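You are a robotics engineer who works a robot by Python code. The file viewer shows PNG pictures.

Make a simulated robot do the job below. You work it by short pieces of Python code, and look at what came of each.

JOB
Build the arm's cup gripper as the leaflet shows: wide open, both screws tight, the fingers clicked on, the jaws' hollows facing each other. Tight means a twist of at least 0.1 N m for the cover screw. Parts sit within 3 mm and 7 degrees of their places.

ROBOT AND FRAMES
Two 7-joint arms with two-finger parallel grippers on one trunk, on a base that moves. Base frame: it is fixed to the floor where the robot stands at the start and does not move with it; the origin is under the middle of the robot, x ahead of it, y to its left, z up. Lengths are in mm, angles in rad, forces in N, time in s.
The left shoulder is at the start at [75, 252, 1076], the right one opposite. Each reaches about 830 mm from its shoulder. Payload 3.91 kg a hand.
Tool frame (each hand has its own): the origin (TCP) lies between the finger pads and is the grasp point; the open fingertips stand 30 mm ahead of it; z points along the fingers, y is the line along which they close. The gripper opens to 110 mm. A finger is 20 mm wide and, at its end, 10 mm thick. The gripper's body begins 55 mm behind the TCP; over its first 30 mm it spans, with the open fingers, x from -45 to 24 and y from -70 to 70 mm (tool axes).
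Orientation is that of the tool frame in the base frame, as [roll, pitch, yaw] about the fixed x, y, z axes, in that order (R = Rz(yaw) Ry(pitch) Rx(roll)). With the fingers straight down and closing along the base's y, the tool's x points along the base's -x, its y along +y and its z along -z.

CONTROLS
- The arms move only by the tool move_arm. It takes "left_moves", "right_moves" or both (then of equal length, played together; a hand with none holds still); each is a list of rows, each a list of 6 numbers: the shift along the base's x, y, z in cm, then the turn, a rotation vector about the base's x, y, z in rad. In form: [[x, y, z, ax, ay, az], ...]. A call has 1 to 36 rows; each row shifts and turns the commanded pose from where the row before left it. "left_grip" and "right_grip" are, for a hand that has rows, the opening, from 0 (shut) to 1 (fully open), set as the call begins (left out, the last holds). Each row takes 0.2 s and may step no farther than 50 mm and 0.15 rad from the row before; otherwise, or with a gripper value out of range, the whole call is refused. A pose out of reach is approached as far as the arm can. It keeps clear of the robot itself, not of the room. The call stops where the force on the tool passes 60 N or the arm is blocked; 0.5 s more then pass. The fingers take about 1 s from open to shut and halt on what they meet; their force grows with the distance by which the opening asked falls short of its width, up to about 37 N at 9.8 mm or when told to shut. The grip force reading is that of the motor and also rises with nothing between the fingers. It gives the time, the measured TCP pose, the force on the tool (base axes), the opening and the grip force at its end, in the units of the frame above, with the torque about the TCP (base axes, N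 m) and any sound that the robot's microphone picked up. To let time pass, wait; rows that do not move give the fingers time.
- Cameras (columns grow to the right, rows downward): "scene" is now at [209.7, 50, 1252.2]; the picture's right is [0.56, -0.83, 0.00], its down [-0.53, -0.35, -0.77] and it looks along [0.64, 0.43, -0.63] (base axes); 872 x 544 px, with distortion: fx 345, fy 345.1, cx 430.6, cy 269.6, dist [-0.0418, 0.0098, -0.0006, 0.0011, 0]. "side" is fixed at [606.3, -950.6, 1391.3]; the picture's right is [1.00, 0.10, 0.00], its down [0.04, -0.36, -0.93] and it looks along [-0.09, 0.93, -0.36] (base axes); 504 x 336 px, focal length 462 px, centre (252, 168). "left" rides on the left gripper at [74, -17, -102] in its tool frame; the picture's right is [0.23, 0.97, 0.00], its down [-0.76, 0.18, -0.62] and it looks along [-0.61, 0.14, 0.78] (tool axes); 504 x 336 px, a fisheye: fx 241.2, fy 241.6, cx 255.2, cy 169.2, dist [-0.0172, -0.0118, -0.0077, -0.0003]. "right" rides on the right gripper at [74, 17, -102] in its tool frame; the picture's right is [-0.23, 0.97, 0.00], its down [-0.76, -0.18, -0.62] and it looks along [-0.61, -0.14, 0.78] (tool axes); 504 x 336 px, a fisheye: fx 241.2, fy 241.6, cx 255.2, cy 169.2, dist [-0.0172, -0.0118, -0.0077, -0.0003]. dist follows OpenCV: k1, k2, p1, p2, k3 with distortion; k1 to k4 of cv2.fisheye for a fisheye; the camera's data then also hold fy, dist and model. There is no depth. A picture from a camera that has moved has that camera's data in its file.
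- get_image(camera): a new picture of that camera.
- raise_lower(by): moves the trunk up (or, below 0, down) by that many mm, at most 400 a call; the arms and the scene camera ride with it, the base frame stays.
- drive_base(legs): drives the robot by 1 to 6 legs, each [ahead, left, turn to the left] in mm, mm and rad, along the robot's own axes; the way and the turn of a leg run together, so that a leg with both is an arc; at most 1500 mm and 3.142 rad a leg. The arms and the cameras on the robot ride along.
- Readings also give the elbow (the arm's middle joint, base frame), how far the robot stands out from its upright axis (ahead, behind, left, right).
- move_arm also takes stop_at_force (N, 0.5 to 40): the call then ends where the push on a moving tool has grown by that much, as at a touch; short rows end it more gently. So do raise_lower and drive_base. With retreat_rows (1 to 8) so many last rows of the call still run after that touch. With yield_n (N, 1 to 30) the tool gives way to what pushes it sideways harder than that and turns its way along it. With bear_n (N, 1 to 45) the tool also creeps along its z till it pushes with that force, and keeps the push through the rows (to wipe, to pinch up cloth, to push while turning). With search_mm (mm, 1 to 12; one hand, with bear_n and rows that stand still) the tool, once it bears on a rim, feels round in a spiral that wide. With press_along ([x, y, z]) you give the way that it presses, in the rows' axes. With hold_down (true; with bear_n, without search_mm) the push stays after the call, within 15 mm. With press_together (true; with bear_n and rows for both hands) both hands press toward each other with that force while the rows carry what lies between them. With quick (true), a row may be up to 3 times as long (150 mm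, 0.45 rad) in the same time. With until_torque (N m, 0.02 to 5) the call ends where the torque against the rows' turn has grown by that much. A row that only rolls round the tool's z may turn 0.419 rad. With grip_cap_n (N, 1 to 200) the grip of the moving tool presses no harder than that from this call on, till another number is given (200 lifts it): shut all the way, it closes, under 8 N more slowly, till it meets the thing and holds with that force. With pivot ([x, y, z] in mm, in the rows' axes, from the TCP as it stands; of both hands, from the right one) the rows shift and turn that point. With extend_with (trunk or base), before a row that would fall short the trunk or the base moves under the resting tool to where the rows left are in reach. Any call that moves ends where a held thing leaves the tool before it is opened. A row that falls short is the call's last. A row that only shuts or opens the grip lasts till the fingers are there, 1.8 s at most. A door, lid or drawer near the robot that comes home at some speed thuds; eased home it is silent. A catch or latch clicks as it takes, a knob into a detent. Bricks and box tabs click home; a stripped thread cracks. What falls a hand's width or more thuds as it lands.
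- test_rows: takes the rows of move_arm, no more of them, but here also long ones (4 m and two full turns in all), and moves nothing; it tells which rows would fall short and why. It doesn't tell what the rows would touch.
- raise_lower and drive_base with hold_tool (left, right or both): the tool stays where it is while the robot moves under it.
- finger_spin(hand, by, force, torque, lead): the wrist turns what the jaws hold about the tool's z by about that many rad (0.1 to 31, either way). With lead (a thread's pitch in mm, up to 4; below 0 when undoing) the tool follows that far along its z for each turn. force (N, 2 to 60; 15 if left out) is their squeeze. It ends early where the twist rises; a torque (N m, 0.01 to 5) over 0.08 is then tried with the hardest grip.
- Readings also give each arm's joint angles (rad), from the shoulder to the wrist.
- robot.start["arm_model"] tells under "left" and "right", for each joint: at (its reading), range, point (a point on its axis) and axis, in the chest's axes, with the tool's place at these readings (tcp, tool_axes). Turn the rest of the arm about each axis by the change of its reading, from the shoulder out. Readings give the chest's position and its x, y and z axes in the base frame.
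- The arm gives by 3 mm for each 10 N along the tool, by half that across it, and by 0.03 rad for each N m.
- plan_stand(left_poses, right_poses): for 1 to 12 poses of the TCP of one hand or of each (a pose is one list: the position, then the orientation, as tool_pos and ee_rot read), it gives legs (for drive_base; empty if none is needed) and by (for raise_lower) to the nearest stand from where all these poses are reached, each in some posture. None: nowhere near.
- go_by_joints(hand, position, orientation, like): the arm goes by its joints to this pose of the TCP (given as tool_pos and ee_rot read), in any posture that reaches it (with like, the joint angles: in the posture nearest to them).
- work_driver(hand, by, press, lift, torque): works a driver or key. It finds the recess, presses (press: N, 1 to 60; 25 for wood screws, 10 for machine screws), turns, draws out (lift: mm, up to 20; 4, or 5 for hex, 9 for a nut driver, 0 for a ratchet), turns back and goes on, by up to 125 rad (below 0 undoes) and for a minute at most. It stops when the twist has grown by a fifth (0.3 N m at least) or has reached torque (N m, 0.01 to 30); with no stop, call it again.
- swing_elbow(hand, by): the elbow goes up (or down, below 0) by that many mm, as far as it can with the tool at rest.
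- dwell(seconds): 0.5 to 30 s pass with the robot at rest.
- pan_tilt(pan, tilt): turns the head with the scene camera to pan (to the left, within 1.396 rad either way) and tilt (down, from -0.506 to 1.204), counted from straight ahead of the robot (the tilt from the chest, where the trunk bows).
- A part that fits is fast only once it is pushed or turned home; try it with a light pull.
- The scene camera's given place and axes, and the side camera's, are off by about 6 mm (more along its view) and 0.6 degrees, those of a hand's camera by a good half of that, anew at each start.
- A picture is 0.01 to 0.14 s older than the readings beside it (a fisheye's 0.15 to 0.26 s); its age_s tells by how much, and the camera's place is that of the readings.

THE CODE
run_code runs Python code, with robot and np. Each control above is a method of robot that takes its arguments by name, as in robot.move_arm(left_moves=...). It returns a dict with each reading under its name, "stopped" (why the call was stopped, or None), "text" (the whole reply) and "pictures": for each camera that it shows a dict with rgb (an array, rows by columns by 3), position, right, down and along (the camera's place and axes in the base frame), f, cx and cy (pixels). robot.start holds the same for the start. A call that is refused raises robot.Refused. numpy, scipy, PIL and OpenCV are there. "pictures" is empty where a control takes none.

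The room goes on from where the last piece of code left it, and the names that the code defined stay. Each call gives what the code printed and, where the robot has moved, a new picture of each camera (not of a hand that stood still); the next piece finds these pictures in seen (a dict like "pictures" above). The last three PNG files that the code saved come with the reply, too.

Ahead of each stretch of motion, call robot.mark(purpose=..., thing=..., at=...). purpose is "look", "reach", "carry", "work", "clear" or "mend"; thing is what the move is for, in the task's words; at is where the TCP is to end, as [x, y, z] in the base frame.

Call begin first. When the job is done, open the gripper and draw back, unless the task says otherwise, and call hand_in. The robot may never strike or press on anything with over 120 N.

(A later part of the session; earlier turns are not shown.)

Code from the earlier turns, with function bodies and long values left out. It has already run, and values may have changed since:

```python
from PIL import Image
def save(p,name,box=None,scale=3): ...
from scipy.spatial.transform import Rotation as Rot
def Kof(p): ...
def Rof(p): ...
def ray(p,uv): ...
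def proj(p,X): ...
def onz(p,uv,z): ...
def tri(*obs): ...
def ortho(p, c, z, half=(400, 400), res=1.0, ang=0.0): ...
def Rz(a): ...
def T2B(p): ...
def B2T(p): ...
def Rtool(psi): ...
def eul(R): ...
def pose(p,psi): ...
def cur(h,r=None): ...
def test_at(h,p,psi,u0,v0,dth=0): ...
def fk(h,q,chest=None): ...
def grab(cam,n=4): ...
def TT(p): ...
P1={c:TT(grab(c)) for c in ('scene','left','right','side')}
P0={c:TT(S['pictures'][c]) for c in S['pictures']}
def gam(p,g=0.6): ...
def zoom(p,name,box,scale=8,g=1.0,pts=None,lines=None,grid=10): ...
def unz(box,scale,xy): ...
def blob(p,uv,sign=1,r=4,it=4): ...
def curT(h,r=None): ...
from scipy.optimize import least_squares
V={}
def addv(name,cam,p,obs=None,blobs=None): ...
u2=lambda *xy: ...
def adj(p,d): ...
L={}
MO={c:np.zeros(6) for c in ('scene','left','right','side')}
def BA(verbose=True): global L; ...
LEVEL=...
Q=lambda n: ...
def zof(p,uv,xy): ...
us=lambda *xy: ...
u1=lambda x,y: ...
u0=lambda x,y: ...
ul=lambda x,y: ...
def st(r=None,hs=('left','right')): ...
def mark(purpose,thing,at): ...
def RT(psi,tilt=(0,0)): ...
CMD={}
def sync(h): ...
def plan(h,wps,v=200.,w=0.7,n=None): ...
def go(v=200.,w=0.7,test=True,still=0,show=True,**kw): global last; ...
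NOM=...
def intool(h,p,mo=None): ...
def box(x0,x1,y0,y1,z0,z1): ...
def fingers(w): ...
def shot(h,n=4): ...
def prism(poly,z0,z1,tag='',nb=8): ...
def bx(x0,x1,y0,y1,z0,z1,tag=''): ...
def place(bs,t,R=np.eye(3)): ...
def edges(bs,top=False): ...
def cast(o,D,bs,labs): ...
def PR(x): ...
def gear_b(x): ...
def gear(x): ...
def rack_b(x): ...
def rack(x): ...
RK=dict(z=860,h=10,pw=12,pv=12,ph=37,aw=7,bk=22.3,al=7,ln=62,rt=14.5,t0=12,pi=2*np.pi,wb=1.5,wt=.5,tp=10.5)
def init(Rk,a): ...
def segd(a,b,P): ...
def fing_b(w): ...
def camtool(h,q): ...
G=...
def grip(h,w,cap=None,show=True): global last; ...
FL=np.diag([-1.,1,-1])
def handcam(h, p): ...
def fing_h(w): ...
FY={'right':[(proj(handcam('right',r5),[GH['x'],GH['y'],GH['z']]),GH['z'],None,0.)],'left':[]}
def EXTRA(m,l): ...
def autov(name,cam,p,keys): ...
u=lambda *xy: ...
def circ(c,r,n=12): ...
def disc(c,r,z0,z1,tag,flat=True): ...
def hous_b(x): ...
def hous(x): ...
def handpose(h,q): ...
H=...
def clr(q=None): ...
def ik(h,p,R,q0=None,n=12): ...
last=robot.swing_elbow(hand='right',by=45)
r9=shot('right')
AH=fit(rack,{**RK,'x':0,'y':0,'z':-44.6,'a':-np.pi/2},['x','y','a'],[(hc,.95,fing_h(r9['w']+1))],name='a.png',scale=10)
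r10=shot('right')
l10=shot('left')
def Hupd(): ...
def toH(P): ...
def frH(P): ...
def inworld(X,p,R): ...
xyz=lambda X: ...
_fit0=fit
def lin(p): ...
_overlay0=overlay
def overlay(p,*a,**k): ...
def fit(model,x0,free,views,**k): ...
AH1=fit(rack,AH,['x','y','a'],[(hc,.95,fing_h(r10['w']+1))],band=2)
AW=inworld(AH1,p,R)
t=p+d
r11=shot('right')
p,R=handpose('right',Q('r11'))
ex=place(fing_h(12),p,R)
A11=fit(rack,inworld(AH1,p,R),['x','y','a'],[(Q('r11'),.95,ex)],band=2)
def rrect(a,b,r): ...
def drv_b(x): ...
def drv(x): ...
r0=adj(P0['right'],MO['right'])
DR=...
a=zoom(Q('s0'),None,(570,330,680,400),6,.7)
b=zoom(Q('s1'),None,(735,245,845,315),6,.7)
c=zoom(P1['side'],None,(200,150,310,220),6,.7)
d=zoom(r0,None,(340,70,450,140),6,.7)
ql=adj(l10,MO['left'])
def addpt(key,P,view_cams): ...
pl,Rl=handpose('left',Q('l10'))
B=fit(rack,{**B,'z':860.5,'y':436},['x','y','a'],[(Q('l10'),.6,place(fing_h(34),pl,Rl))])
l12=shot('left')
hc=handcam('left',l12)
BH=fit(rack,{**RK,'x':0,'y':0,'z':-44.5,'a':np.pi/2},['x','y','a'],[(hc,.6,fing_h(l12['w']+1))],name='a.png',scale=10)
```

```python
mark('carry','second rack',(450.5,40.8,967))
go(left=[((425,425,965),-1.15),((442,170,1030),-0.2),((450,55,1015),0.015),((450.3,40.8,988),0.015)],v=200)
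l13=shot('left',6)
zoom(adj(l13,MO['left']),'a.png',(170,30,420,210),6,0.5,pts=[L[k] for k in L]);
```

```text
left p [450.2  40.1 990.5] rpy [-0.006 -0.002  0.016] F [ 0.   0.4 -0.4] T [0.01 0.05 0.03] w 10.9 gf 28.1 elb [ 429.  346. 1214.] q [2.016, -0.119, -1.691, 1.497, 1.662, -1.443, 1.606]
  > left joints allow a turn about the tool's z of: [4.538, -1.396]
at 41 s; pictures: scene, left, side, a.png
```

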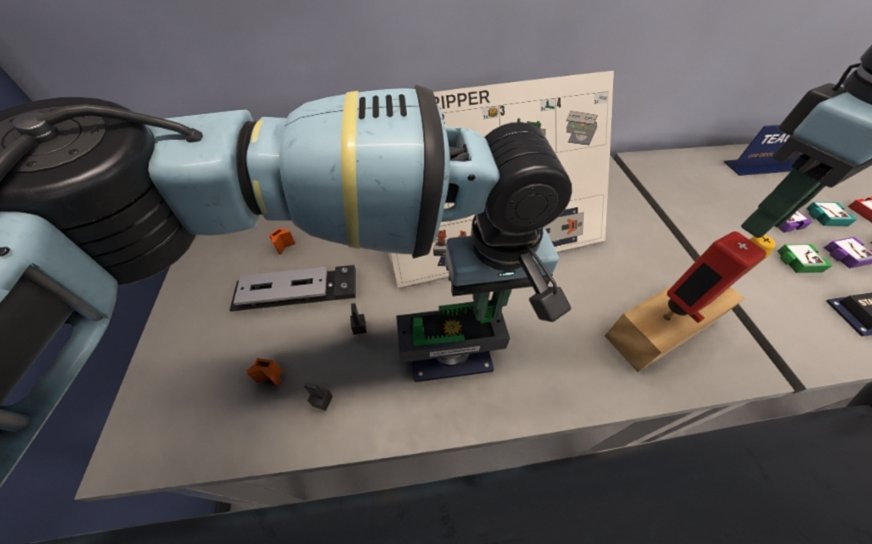

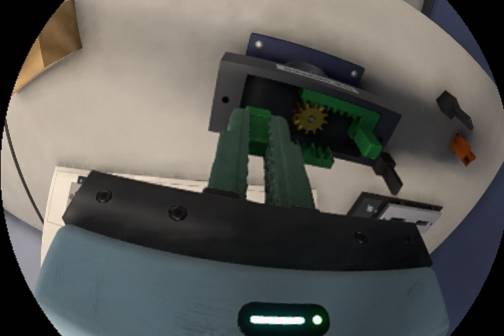

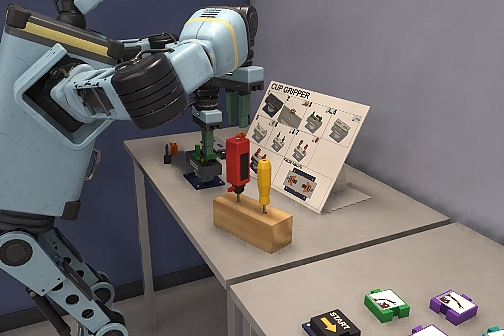

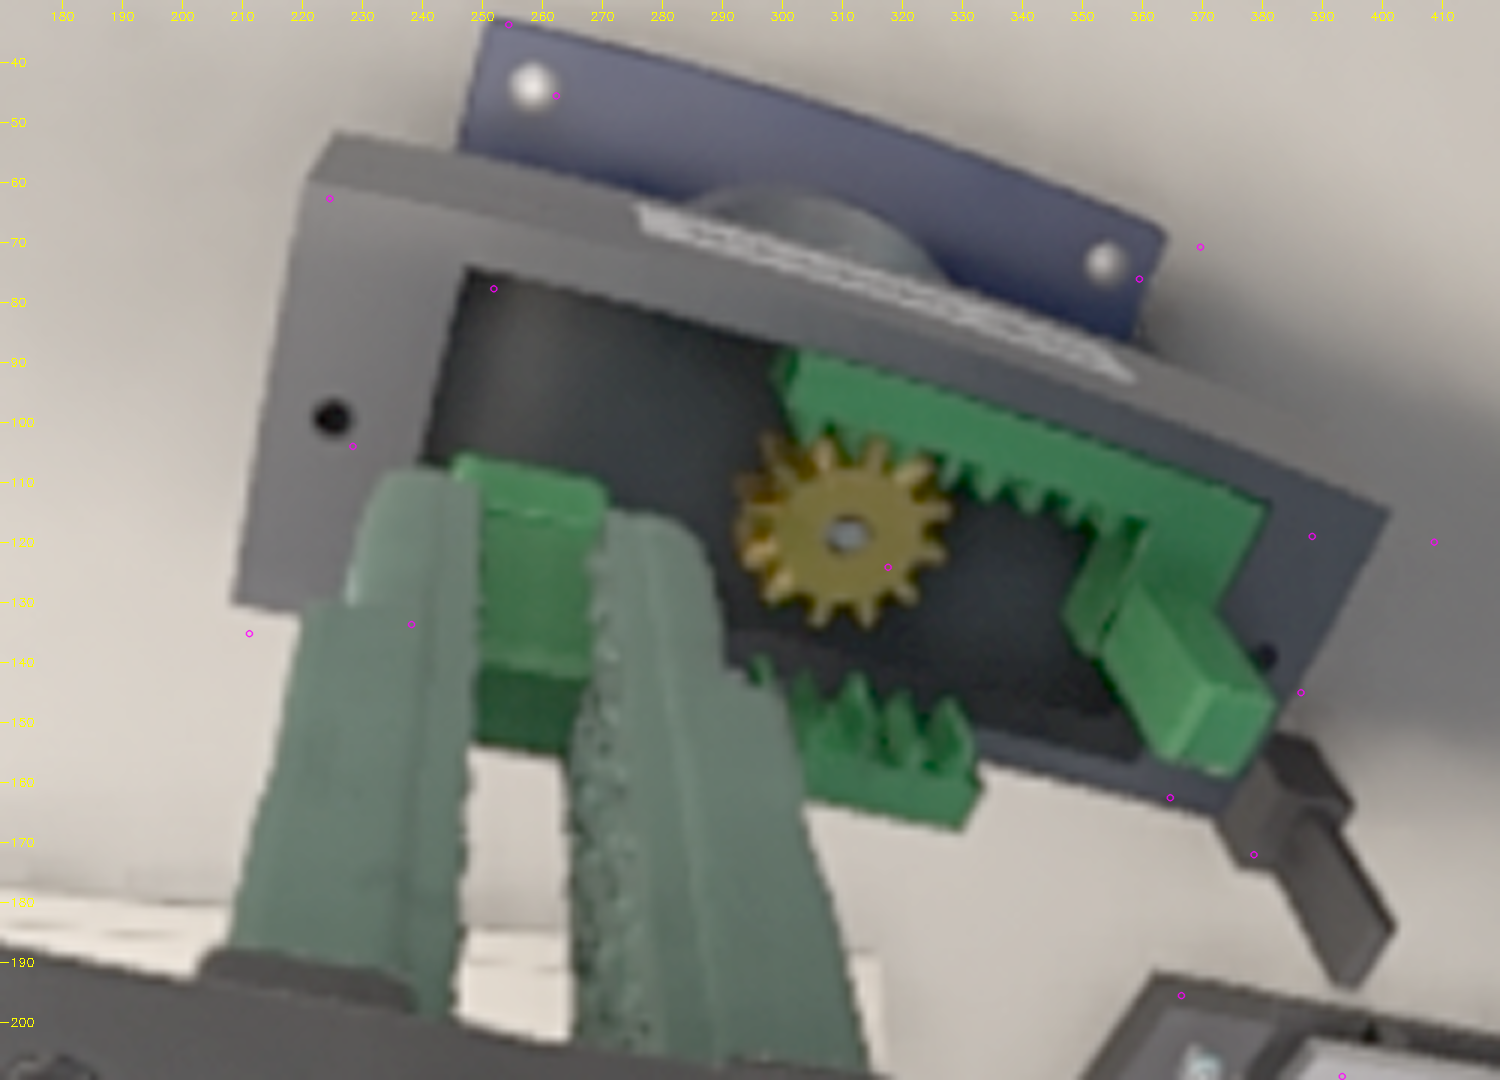

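```python
u=lambda *xy:unz((170,30),6,xy)
addv('l13','left',l13,dict(oNR=u(307,177),oFR=u(230,603),iNR=u(466,265),oNL=u(1393,512),iNL=u(1275,502),iFL=u(1137,761),plL=u(1168,232)),dict(hR=(u(333,417),-1,4.5),pin=(u(846,535),1,3.5),bR=(u(532,86),1,5),bL=(u(1105,261),1,4.5)))
print(handpose('left',adj(l13,MO['left']))[0],curT('left')[0],B2T(fk('left',last['left_joint angles'])[0]))
def fuse(h,p):
    # mean of the camera's own pose reading and the one through the tool's reading
    if 'tool' not in p or p.get('fused'): return
    tp,tR=p['tool']; R2=tR@NOM[h][1]; R1=Rof(p); R=Rot.from_matrix([R1,R2]).mean().as_matrix()
    p['position']=(p['position']+tp+R@NOM[h][1].T@NOM[h][0])/2; p['right'],p['down'],p['along']=R.T; p['fused']=True
for v in V.values(): fuse(v['cam'],v['p'])
_shot0=shot
def shot(h,n=4):
    p=_shot0(h,n); fuse(h,p); return p
# the post's middle between the pads lies on the hand's plane y=0
FY['left']=[(np.array([258.7,128.]),-20.,None,None)]
s3=shot('scene'); autov('s3','scene',s3,['hL','hR','bL','bR','s1','s2','chL'])
BA(); Hupd()
p,R=handpose('left',Q('l13')); print(p,Rot.from_matrix(R).as_euler('xyz'))
hc=handcam('left',l13); hc12=handcam('left',l12)
BH=fit(rack,{**BH,'z':-44},['x','y','a'],[(hc,.6,fing_h(12)),(hc12,.6,fing_h(12))],name='a.png',scale=7)
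BH2=fit(rack,BH,['x','y','z','a'],[(hc,.6,fing_h(12)),(hc12,.6,fing_h(12))])
BW=inworld(BH,p,R); print('B',toH(xyz(BW)),BW['a']-H['a']-np.pi/2,BW['rx'],BW['ry'])
ex=place(fing_h(12),p,R)
BW2=fit(rack,BW,['x','y','z','a'],[(Q('l13'),.6,ex),(Q('s3'),.6,ex)],band=2,name='b.png'); print(toH(xyz(BW2)))
hb=lambda X:rack(X)+hous(H)
A13=fit(hb,{**A11,'z':H['z']-10.7,'rx':0,'ry':0},['x','y','a'],[(Q('l13'),.6,ex+rack(BW))],band=2,ss=2,name='c.png'); print('A',toH(xyz(A13)),A13['a']-H['a']+np.pi/2)
G13=fit(gear,{**G,'x':H['x'],'y':H['y'],'z':H['z']-.7,'a':0.04},['x','y','a'],[(Q('l13'),.6,ex+rack(A13))],step={'a':.03})
```

```text
[450.458  40.731 988.872] [450.176  40.107 990.5  ] [450.092  40.77  990.466]
s1 rms 0.18 [0.  0.1 0.2] [-0.1 -0.3  0.2] []
l1 rms 0.27 [-0.7 -0.7  0.3] [ 0.3 -1.1  0.2] [('cNR', array([-0.7, -1.1]))]
r1 rms 0.36 [ 0.3 -0.   0.1] [-0.3  0.1  0.2] [('oNR', array([-0.4,  1.6]))]
l0 rms 0.18 [-0.7 -0.7  1.7] [-0.4 -1.3 -1.6] []
s0 rms 0.24 [ 0.3  0.  -0.4] [ 0.6  0.  -0. ] []
r3 rms 0.11 [-0.2 -0.5 -0.2] [ 0.6 -0.2 -0.1] []
r6 rms 0.12 [ 1.2  0.1 -0.5] [-0.3 -1.2  0.8] []
r2 rms 0.14 [-0.4  0.3 -0.4] [-0.8  1.3  0.9] []
s2 rms 0.10 [ 0.1 -0.1 -0.1] [-0.3 -0.2 -0.2] []
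r4 rms 0.10 [0.4 0.6 0.1] [-0.4  0.3  0.1] []
r7 rms 0.11 [-0.   0.1  0.2] [ 0.1  0.6 -0.6] []
r8 rms 0.08 [-0.  -0.7  0. ] [ 0.6 -0.  -0.2] []
r10 rms 0.22 [-0.6 -0.8  0.1] [ 0.5 -0.9 -1.1] []
r11 rms 0.07 [ 0.3  0.5 -0.1] [-0.2  0.1  0.1] []
l10 rms 0.14 [-0.1 -0.1  0.3] [ 0.1 -0.2 -0.1] []
l13 rms 0.23 [ 2.   3.6 -2.5] [-0.4  2.5  1.3] []
s3 rms 0.13 [-0.3 -0.1  0.2] [-0.2  0.5 -0.2] []
scene [ 1.5 -2.1 -0.1] [-0.4 -0.7 -5.5]
left [-0.1  3.3  2.9] [-2.6 -3.4 -0.7]
right [ 1.1 -1.4 -3.2] [-3.6 -4.1 -0.6]
side [ 0. -0. -0.] [ 0.  0. -0.]
H [450.566  86.858 932.496] 0.008729533744439522
[450.989  43.098 993.956] [-0.003 -0.002  0.016]
rms 7.5 it 4  x=0.39(0.04) y=1.86(0.05) a=1.561(0.001)
rms 7.2 it 4  x=-0.66(0.12) y=1.01(0.09) z=-42.56(0.16) a=1.560(0.001)
B [  0.5   -42.051  17.455] -0.002627013970499137 -0.0033657977337051286 -0.0020106161985327096
rms 10.6 it 5  x=450.53(0.10) y=43.92(0.08) z=951.56(0.11) a=1.577(0.002)
[ -0.408 -42.931  19.059]
rms 7.7 it 4  x=450.54(0.20) y=133.49(0.25) a=-1.565(0.009)
A [  0.381  46.628 -10.7  ] -0.003196131955051751
rms 2.3 it 4  x=450.57(0.08) y=86.69(0.07) a=0.076(0.006)
at 41 s; pictures: a.png, b.png, c.png
```

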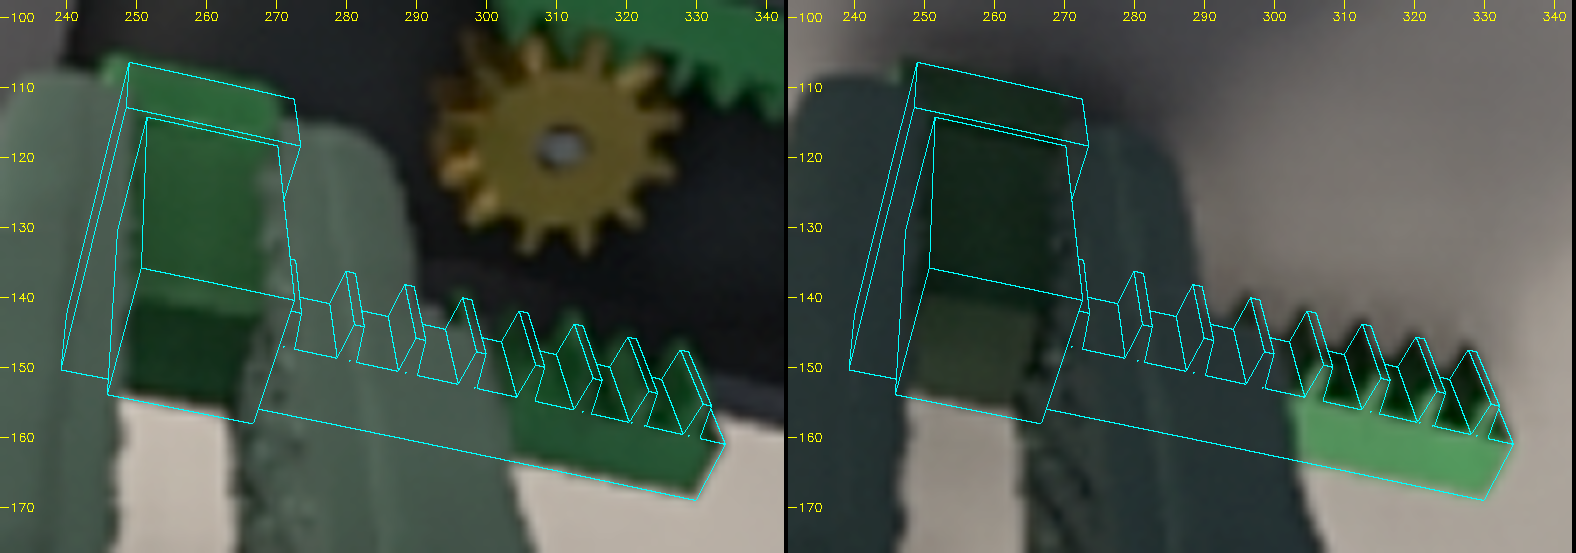

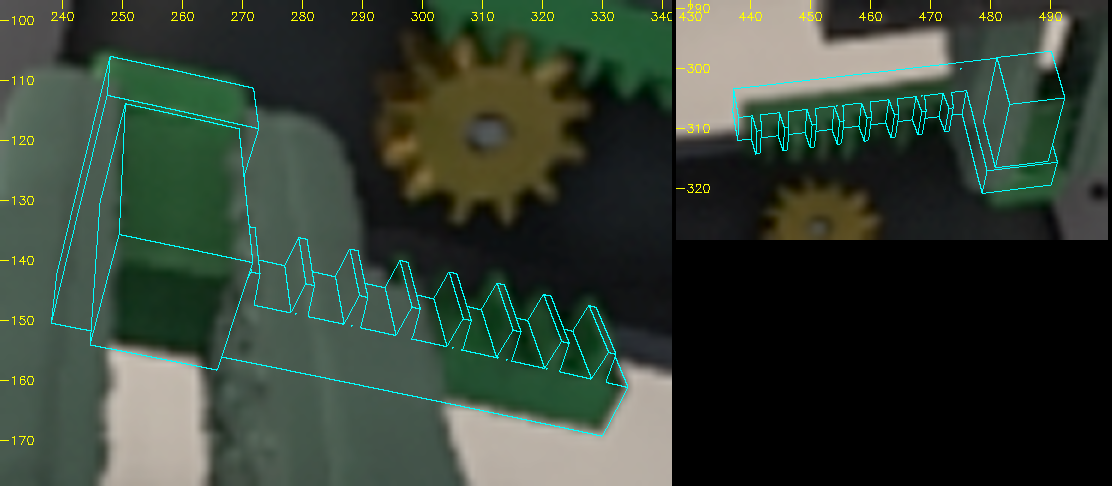

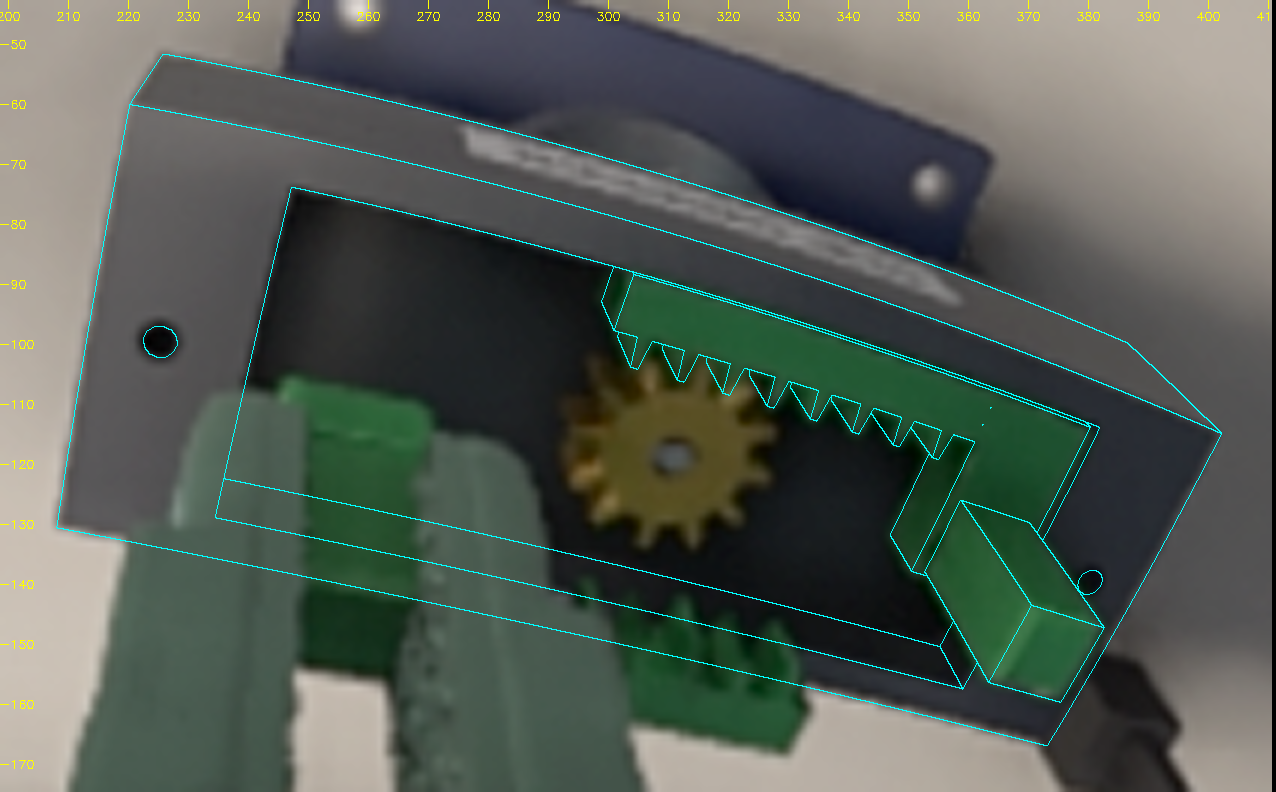

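```python
print(last['time_s'],l13['age_s'])
l13b=shot('left',2); print(blob(l13,(225,99),-1,4.5),blob(l13b,(225,99),-1,4.5))
last=robot.dwell(seconds=0.5); st(last,['left']); print(last['time_s'])
l14=shot('left',6); print(blob(l14,(226,101),-1,6))
zoom(adj(l14,MO['left']),'a.png',(170,30,420,210),6,0.5,pts=[L[k] for k in L]);
```

```text
40.7 0.251
[225.033  99.33 ] [225.034  99.323]
left p [450.   40.4 990.4] rpy [-0.006 -0.001  0.014] F [-0.4 -0.2 -0.5] T [ 0.02 -0.02  0.03] w 10.9 gf 27.8 elb [ 427.  348. 1214.] q [2.016, -0.117, -1.691, 1.499, 1.662, -1.443, 1.604]
  > left_mean force: [0.04, -0.19, -0.17]
  > right_mean force: [0.22, -0.26, -0.32]
41.2
[227.334 102.874]
at 41 s; pictures: scene, side, a.png
```

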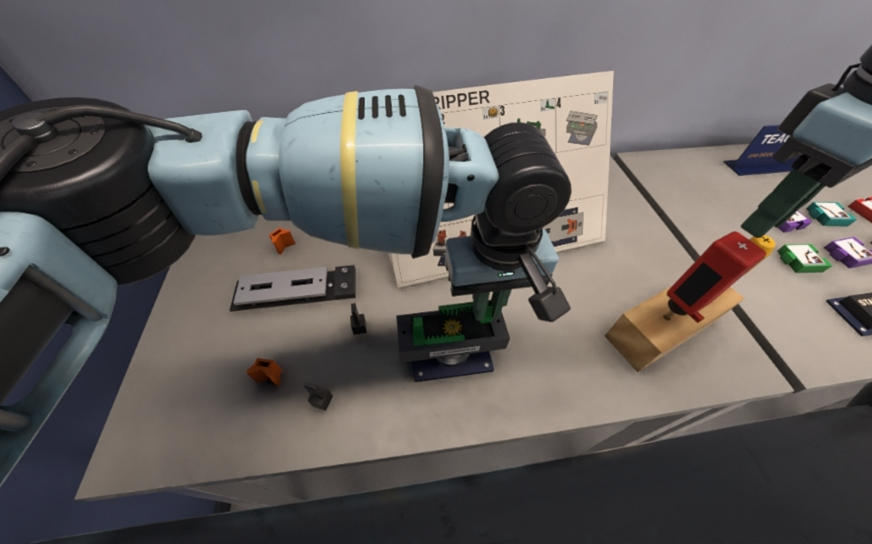

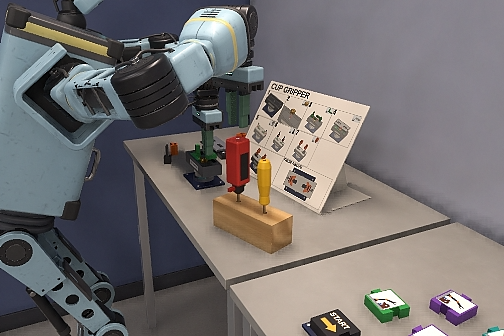

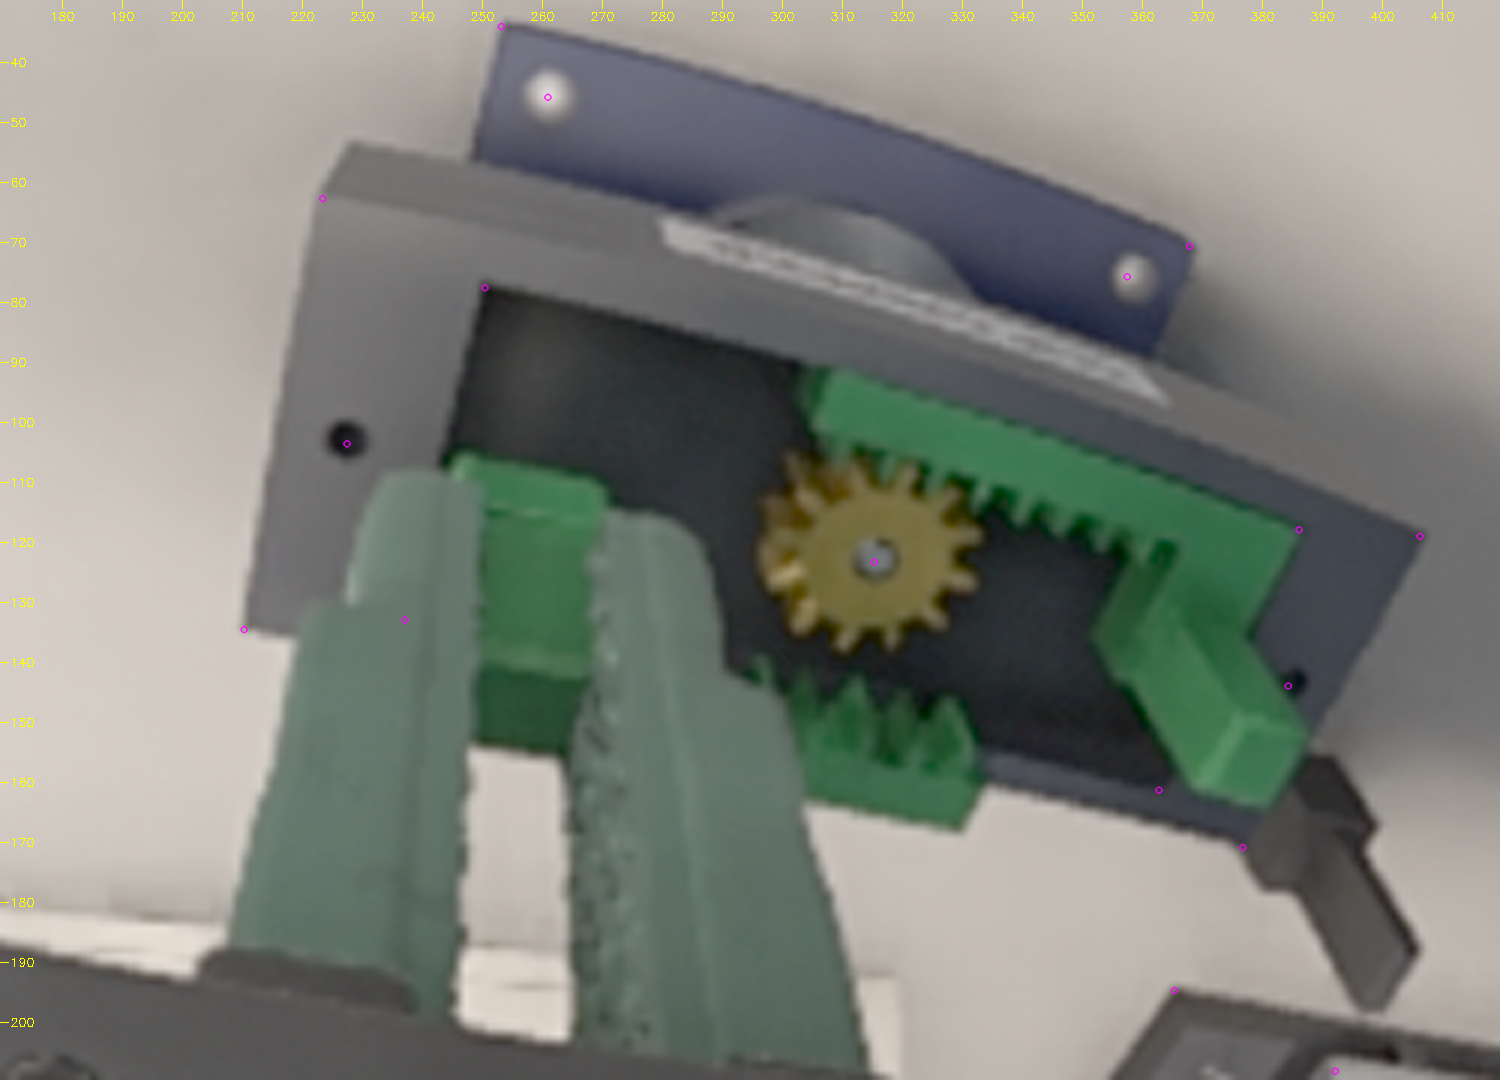

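```python
import inspect
STALE={'r3':5,'r4':4,'r6':5,'r8':4,'r10':5,'l10':6,'l13':6,'r2':2}
def BA(verbose=True):
    names=list(V); cnt={}
    for v in V.values():
        for k in v['obs']: cnt[k]=cnt.get(k,0)+1
    ks=[k for k in cnt if cnt[k]>1]
    for k in ks:
        if k not in L: L[k]=tri(*[(v['p'],v['obs'][k][0]) for v in V.values() if k in v['obs']])[0]
    cams=list(MO)
    sm={c:np.array([3]*3+[.006]*3) if c in('left','right') else np.array([5]*3+[.01]*3) for c in cams}
    sv={n:np.array([.8]*3+[.0018]*3)*STALE.get(n,1) for n in names}
    def un(x):
        return {c:x[6*i:6*i+6]*sm[c] for i,c in enumerate(cams)},{n:x[24+6*i:30+6*i]*sv[n] for i,n in enumerate(names)},dict(zip(ks,x[24+6*len(names):].reshape(-1,3)))
    def f(x,rep=False):
        m,d,l=un(x); out=[x[:24+6*len(names)]]
        for n in names:
            v=V[n]; q=adj(v['p'],m[v['cam']]+d[n]); kk=[k for k in v['obs'] if k in l]
            if rep: v['q']=q
            if not kk: continue
            e=proj(q,[l[k] for k in kk])-[v['obs'][k][0] for k in kk]
            if rep and (verbose is True or (verbose and n in verbose)): print(n,'rms %.2f'%np.sqrt((e**2).mean()),d[n][:3].round(1),(d[n][3:]*1000).round(1),[(k,ee.round(1)) for k,ee in zip(kk,e) if np.abs(ee).max()>1])
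            out.append((e/np.array([v['obs'][k][1] for k in kk])[:,None]).ravel())
        for grp in LEVEL:
            z=np.array([l[k][2] for k in grp if k in l])
            if len(z)>1: out.append((z-z.mean())/0.1)
        out+=EXTRA(m,l)
        return np.concatenate(out)
    x0=np.r_[np.zeros(24+6*len(names)),np.ravel([L[k] for k in ks])]
    s=least_squares(f,x0,loss='soft_l1',f_scale=2.,max_nfev=25)
    f(s.x,True); m,d,l=un(s.x); MO.update(m); L.update(l)
    if verbose:
        for c in cams[:3]: print(c,m[c][:3].round(1),(m[c][3:]*1000).round(1))
addv('l14','left',l14,dict(oNR=u(318,193),oFR=u(240,628),iNR=u(484,283),oNL=u(1425,536),iNL=u(1304,527),plL=u(1196,245),plR=u(503,21),trR=u(1178,988)),dict(hR=(u(347,440),-1,4.5),pin=(u(874,558),1,3.5),bR=(u(549,96),1,5),bL=(u(1133,275),1,4.5)))
FY['left']=[]
BA(); Hupd()
p,R=handpose('left',Q('l14')); print(p,Rot.from_matrix(R).as_euler('xyz'))
hc=handcam('left',l14); hc12=handcam('left',l12)
def fing_t(w): return place([bx(-10.5,10.5,w/2,w/2+11,-60,30.3),bx(-10.5,10.5,-w/2-11,-w/2,-60,30.3),bx(-11,11,w/2+3,w/2+19,-60,7),bx(-11,11,-w/2-19,-w/2-3,-60,7),bx(-45,27,-75,75,-90,-54)],(0,0,0),FL)
BH2=fit(rack,{**BH,'y':0,'z':-42,'x':-1},['x','y','z','a'],[(hc,.6,fing_t(12)),(hc12,.6,fing_t(12))],name='a.png',scale=7)
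BW=inworld(BH2,p,R); print('B',toH(xyz(BW)),BW['a']-H['a']-np.pi/2,BW['rx'],BW['ry'])
ex=place(fing_t(12),p,R)
s4=shot('scene'); q4={**Q('s3'),'rgb':s4['rgb']}
BW2=fit(rack,BW,['x','y','z','a'],[(Q('l14'),.6,ex),(q4,.6,ex)],band=2,name='b.png'); print(toH(xyz(BW2)))
print('grasp height',handpose('left',adj(l12,MO['left']))[0],l12['tool'][0],L['rB0'][2]-12,L['trR'][2],L['gear0'][2]-10)
zoom(intool('left',l14),'c.png',(200,90,320,200),8,0.6,lines=fingers(11.5));
```

```text
s1 rms 0.19 [0.  0.1 0.2] [-0.2 -0.1  0.2] []
l1 rms 0.27 [-0.2 -0.3 -0.3] [ 0.5 -0.4  0.3] [('cNR', array([-0.7, -1.1]))]
r1 rms 0.37 [ 0.3 -0.1  0.1] [ 0.1 -0.5  0.3] [('oNR', array([-0.5,  1.7]))]
l0 rms 0.20 [-0.3 -0.2  0.6] [-0.2 -0.4 -0.9] []
s0 rms 0.25 [ 0.3 -0.1 -0.5] [ 0.4 -0.1 -0. ] []
r3 rms 0.01 [-0.5 -0.8 -0.3] [ 1.1 -0.6 -0.2] []
r6 rms 0.10 [ 1.5 -0.3 -0.7] [-1.5 -3.4  0.5] []
r2 rms 0.10 [-0.8  0.1 -0.7] [-1.3  1.6  1.5] []
s2 rms 0.09 [ 0.  -0.1 -0. ] [-0.1 -0.2 -0.2] []
r4 rms 0.01 [0.2 0.5 0.1] [-0.4  0.2  0. ] []
r7 rms 0.14 [-0.1 -0.1  0.1] [ 0.2  0.2 -0.6] []
r8 rms 0.01 [-0.1 -1.   0. ] [ 1.1 -0.1 -0.4] []
r10 rms 0.23 [-0.4 -1.3  0.1] [-0.6 -2.5 -1.7] []
r11 rms 0.06 [ 0.2  0.2 -0.2] [-0.1 -0.1 -0. ] []
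l10 rms 0.04 [0.6 0.1 1.7] [ 0.   0.1 -0.8] []
l13 rms 0.17 [ 1.4  4.6 -3.4] [2.6 8.1 4.1] []
s3 rms 0.13 [-0.3 -0.1  0.3] [-0.1  0.4 -0.1] []
l14 rms 0.21 [0.4 0.5 0. ] [-0.6  0.1  0.3] []
scene [ 1.2 -2.5  0. ] [-1.4  0.2 -5.7]
left [-0.3  2.9  3.9] [-2.3 -5.4 -1.4]
right [ 1.2 -1.  -3. ] [-2.7 -4.3 -0.8]
H [450.602  86.767 932.482] 0.008614828103557626
[450.524  41.315 989.911] [-0.006 -0.002  0.014]
rms 6.5 it 4  x=-0.91(0.12) y=-0.09(0.10) z=-42.75(0.17) a=1.561(0.001)
B [ -1.293 -45.795  14.676] -0.004672954284507869 -0.005821098120325458 -0.0021021696101672593
rms 7.0 it 4  x=450.45(0.10) y=41.63(0.10) z=946.15(0.14) a=1.574(0.001)
[ -0.543 -45.131  13.665]
grasp height [422.096 435.43  905.942] [423.214 435.115 903.9  ] 858.5090542783515 860.2377587617526 860.616688824835
at 41 s; pictures: a.png, b.png, c.png
```

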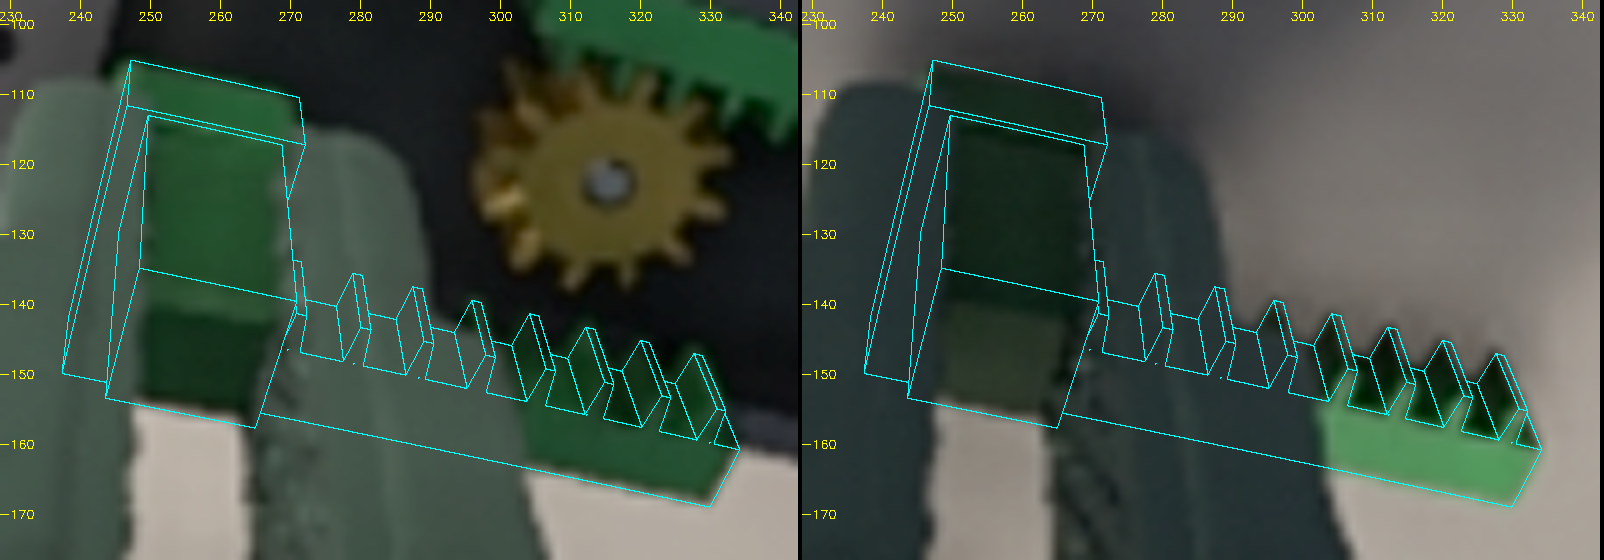

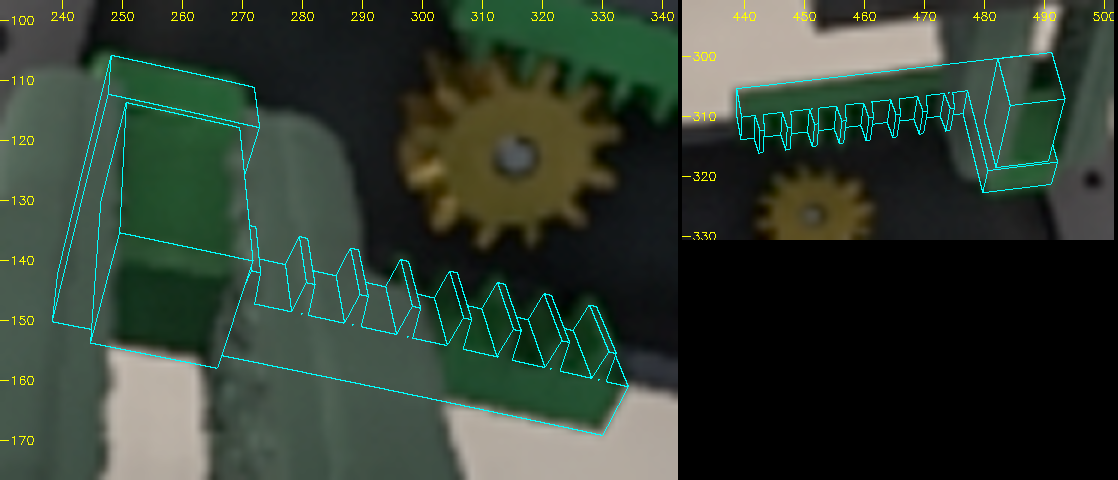

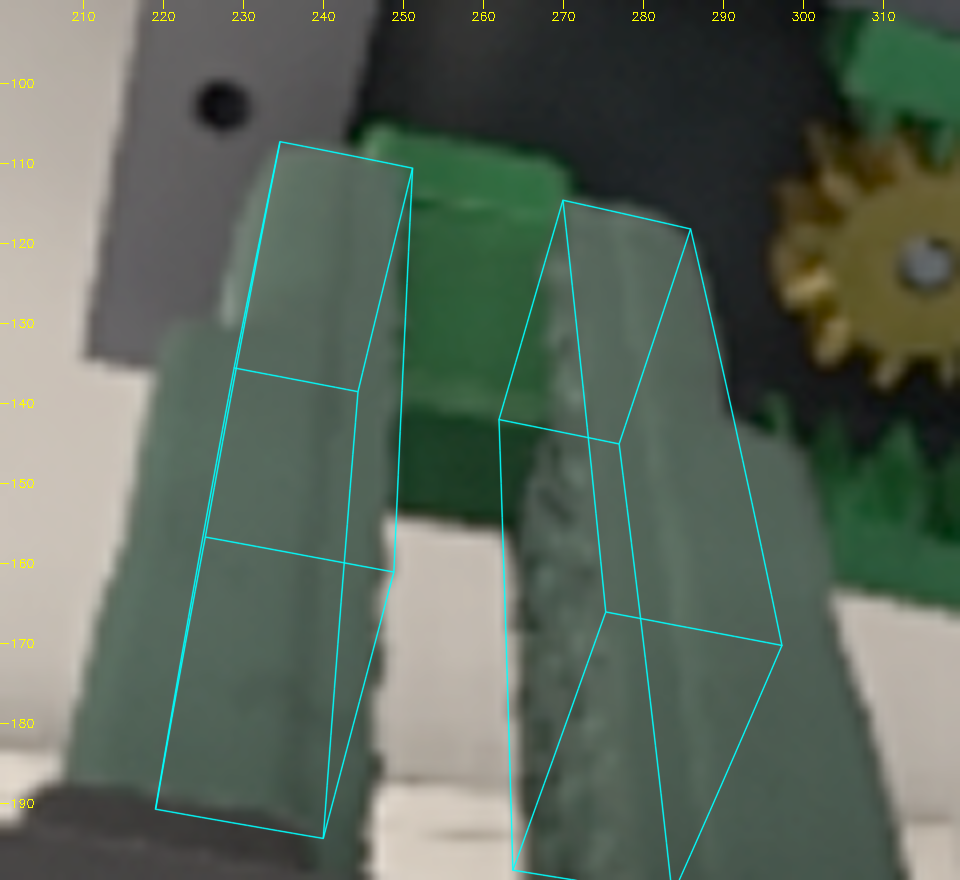

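```python
CMD['left']=(p,CMD['left'][1]); t=p+[0.3,-0.8,0]
mark('carry','second rack',(t[0],t[1],966))
go(left=[((t[0],t[1],p[2]-8),RT(0.018,(0.003,0))),((t[0],t[1],963.5),None)],v=15,stop_at_force=4)
l15=shot('left'); zoom(l15,'a.png',(190,50,420,210),6,0.5);
```

```text
STOPPED: stopped in row 6 (left hand): the force on the tool changed by as much as was asked; the commanded pose now lies on the row's line, as far along as the tool got
left p [450.4  40.  979.6] rpy [-0.001 -0.001  0.021] F [ 0.8 -0.   0. ] T [-0.01 -0.   -0.01] w 10.9 gf 28.1 elb [ 426.  343. 1210.] q [1.995, -0.127, -1.703, 1.484, 1.644, -1.435, 1.607]
  > left joints allow a turn about the tool's z of: [4.538, -1.396]
  > stopped in row 6 (left hand): the force on the tool changed by as much as was asked; the commanded pose now lies on the row's line, as far along as the tool got
at 43 s; pictures: scene, left, side, a.png
```

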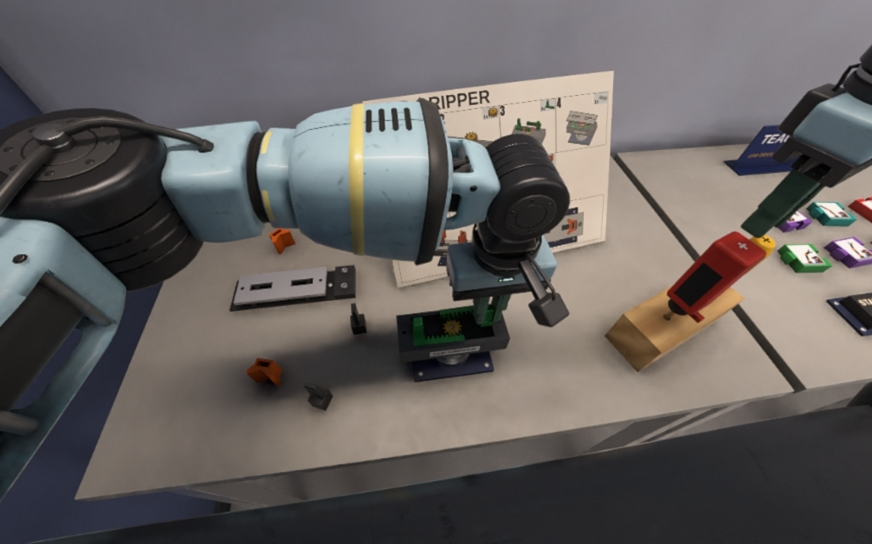

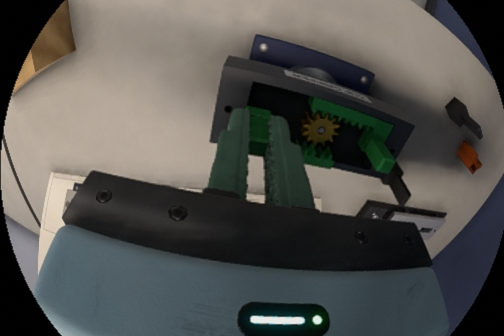

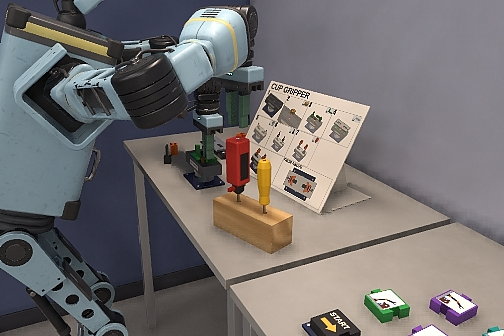

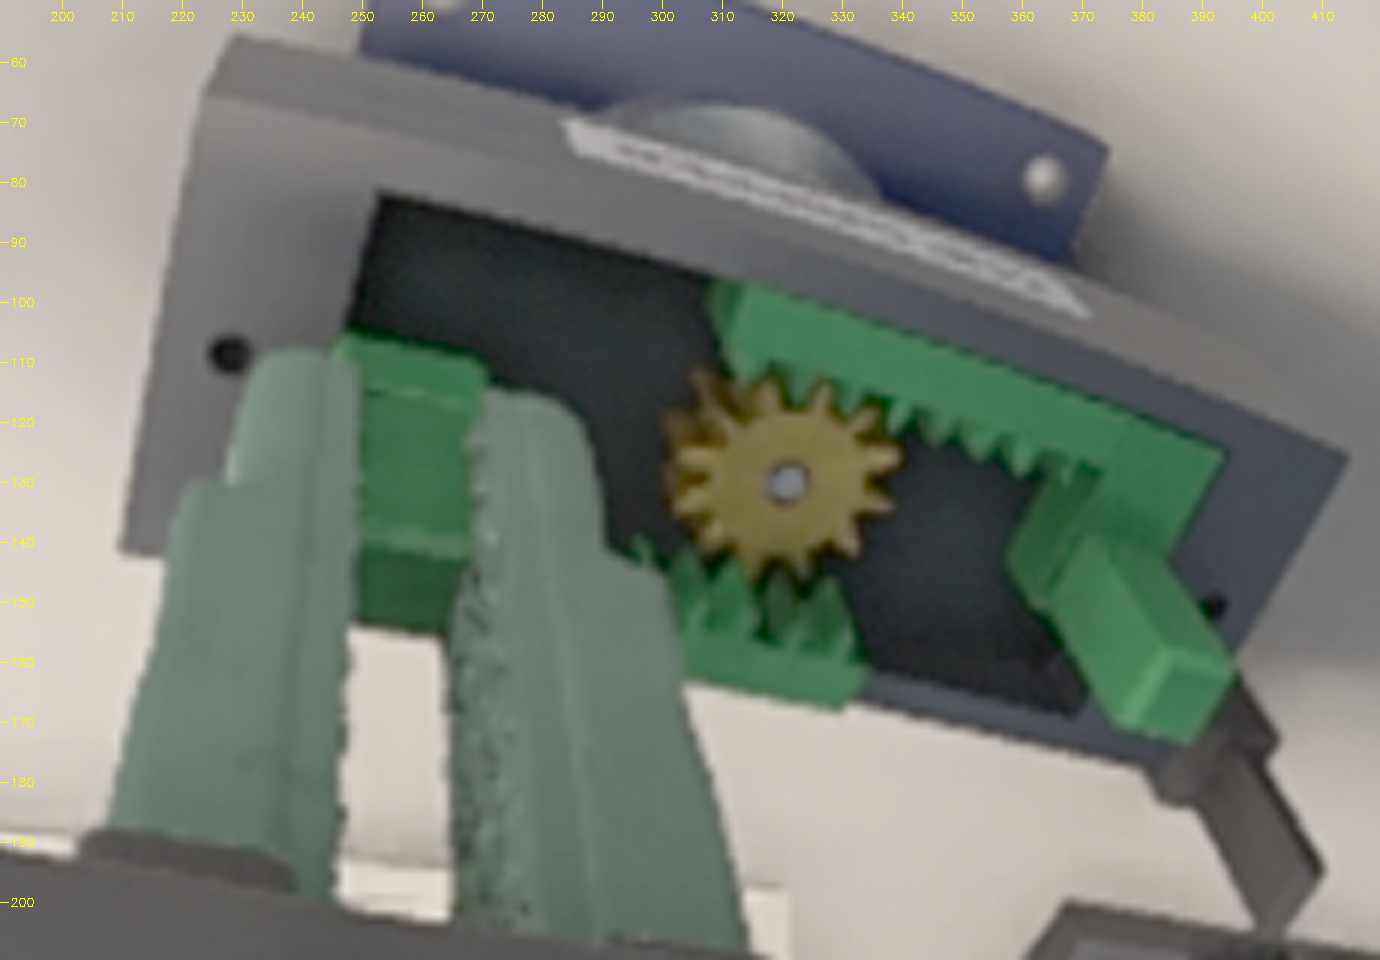

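```python
u=lambda *xy:unz((190,50),6,xy)
autov('l15','left',l15,['hR','pin','bL','bR'])
addv('l15','left',l15,dict(oNR=u(203,91),oFR=u(117,553),iNR=u(376,189),oNL=u(1351,455),iNL=u(1229,453),plL=u(1110,147),iFL=u(1078,717)))
BA(['l15']); Hupd()
p,R=handpose('left',Q('l15')); print(p,Rot.from_matrix(R).as_euler('xyz'),B2T(fk('left',last['left_joint angles'])[0]))
ex=place(fing_t(12),p,R)
s5=shot('scene',8); q5={**Q('s3'),'rgb':s5['rgb']}
for dz in (0,1,2,3):
    X=fit(rack,{**inworld(BH2,p,R),'z':H['z']+dz},['x','y','a'],[(Q('l15'),.6,ex)],band=2,verbose=False); print(dz,'hand',toH(xyz(X)),X['a']-H['a']-np.pi/2,X['rms'])
    X=fit(lambda X:rack(X)+hous(H),X,['x','y'],[(q5,.6,ex)],band=2,verbose=False); print(dz,'scene',toH(xyz(X)),X['rms'])
Image.fromarray(np.vstack([overlay(q5,rack(X)+hous(H),(420,298,510,335),14,0.5),zoom(q5,None,(420,298,510,335),14,0.5)])).save('a.png')
```

```text
l15 rms 0.19 [-0.2  0.1  0.7] [ 0.  -0.1 -0.1] []
scene [ 1.1 -2.6 -0. ] [-1.8  0.6 -5.6]
left [-0.4  2.9  4.2] [-1.6 -5.5 -1.2]
right [ 1.2 -1.  -3.1] [-2.3 -4.7 -0.7]
H [450.412  86.744 932.524] 0.008340203660082812
[451.201  39.525 978.493] [-0.    -0.001  0.02 ] [450.864  39.262 979.446]
0 hand [  1.717 -44.58    0.   ] 0.006465752673743275 9.943666437990348
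0 scene [  2.256 -46.514   0.   ] 5.024602004669685
1 hand [  1.154 -45.553   1.   ] 0.009282203858146598 10.359610489715816
1 scene [  1.831 -46.41    1.   ] 4.9735504322693185
2 hand [  0.462 -45.82    2.   ] 0.006778419014848325 10.515004783234124
2 scene [  1.011 -46.387   2.   ] 5.001289331012895
3 hand [ -0.269 -46.604   3.   ] 0.007558592177535406 10.86957360292794
3 scene [  0.432 -46.698   3.   ] 4.99453412744832
at 43 s; pictures: a.png
```

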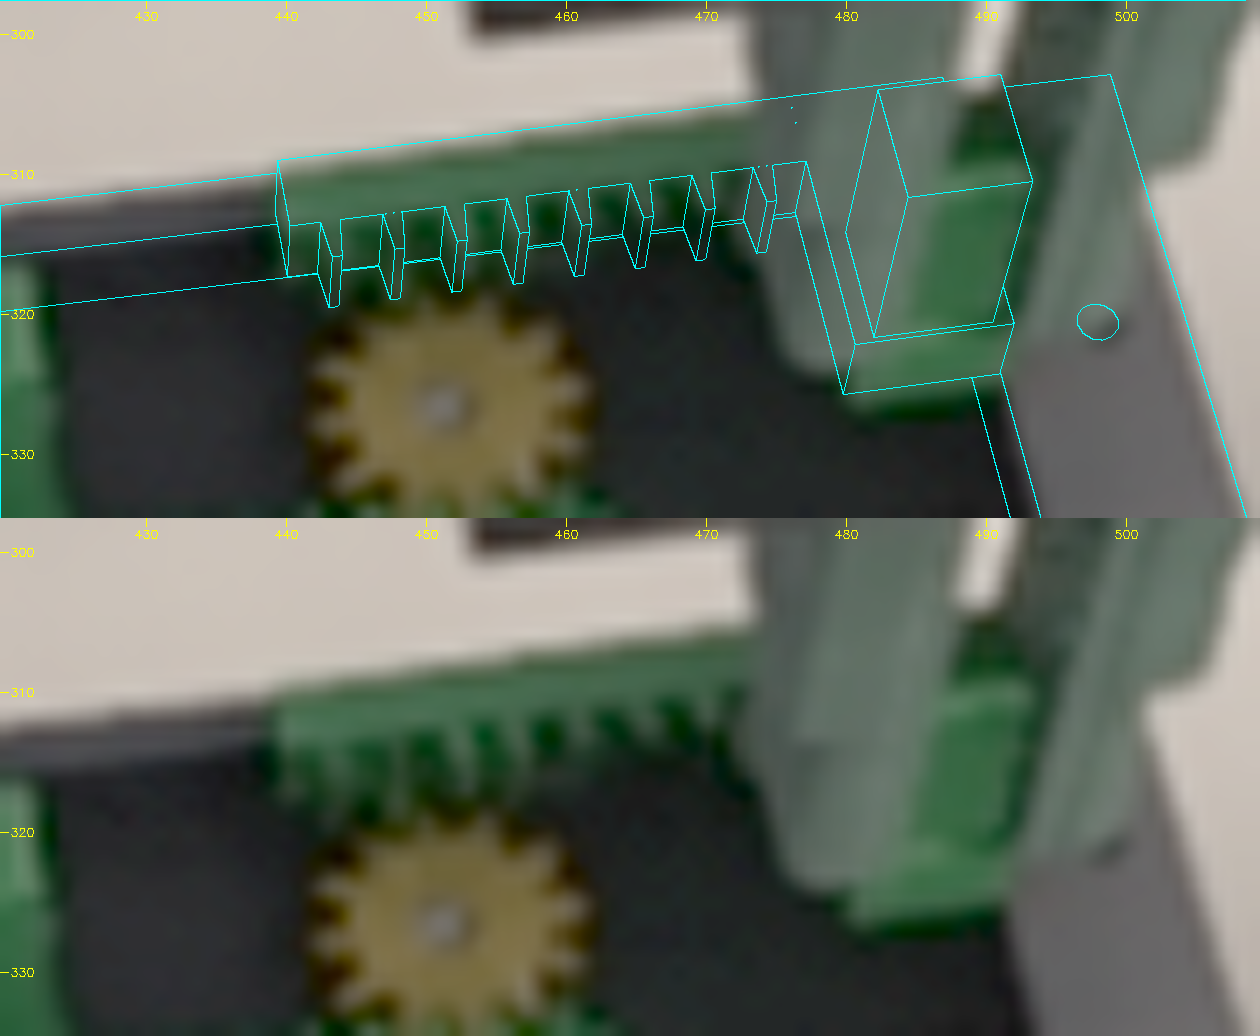

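```python
CMD['left']=(p,CMD['left'][1]); t=p+[-1.1,0.9,0]
go(left=[((t[0],t[1],p[2]),RT(0.013,(0.003,0))),((t[0],t[1],963.5),None)],v=10,stop_at_force=5)
l16=shot('left'); zoom(l16,'a.png',(190,50,420,210),6,0.5);
```

```text
STOPPED: stopped in row 6 (left hand): the force on the tool changed by as much as was asked; the commanded pose now lies on the row's line, as far along as the tool got
left p [449.9  40.3 979.6] rpy [-0.001 -0.001  0.021] F [0.7 0.4 0.4] T [-0.04 -0.01  0.  ] w 10.9 gf 28.3 elb [ 426.  343. 1210.] q [1.995, -0.127, -1.702, 1.487, 1.642, -1.436, 1.611]
  > left joints allow a turn about the tool's z of: [4.538, -1.396]
  > stopped in row 6 (left hand): the force on the tool changed by as much as was asked; the commanded pose now lies on the row's line, as far along as the tool got
at 45 s; pictures: scene, side, a.png
```

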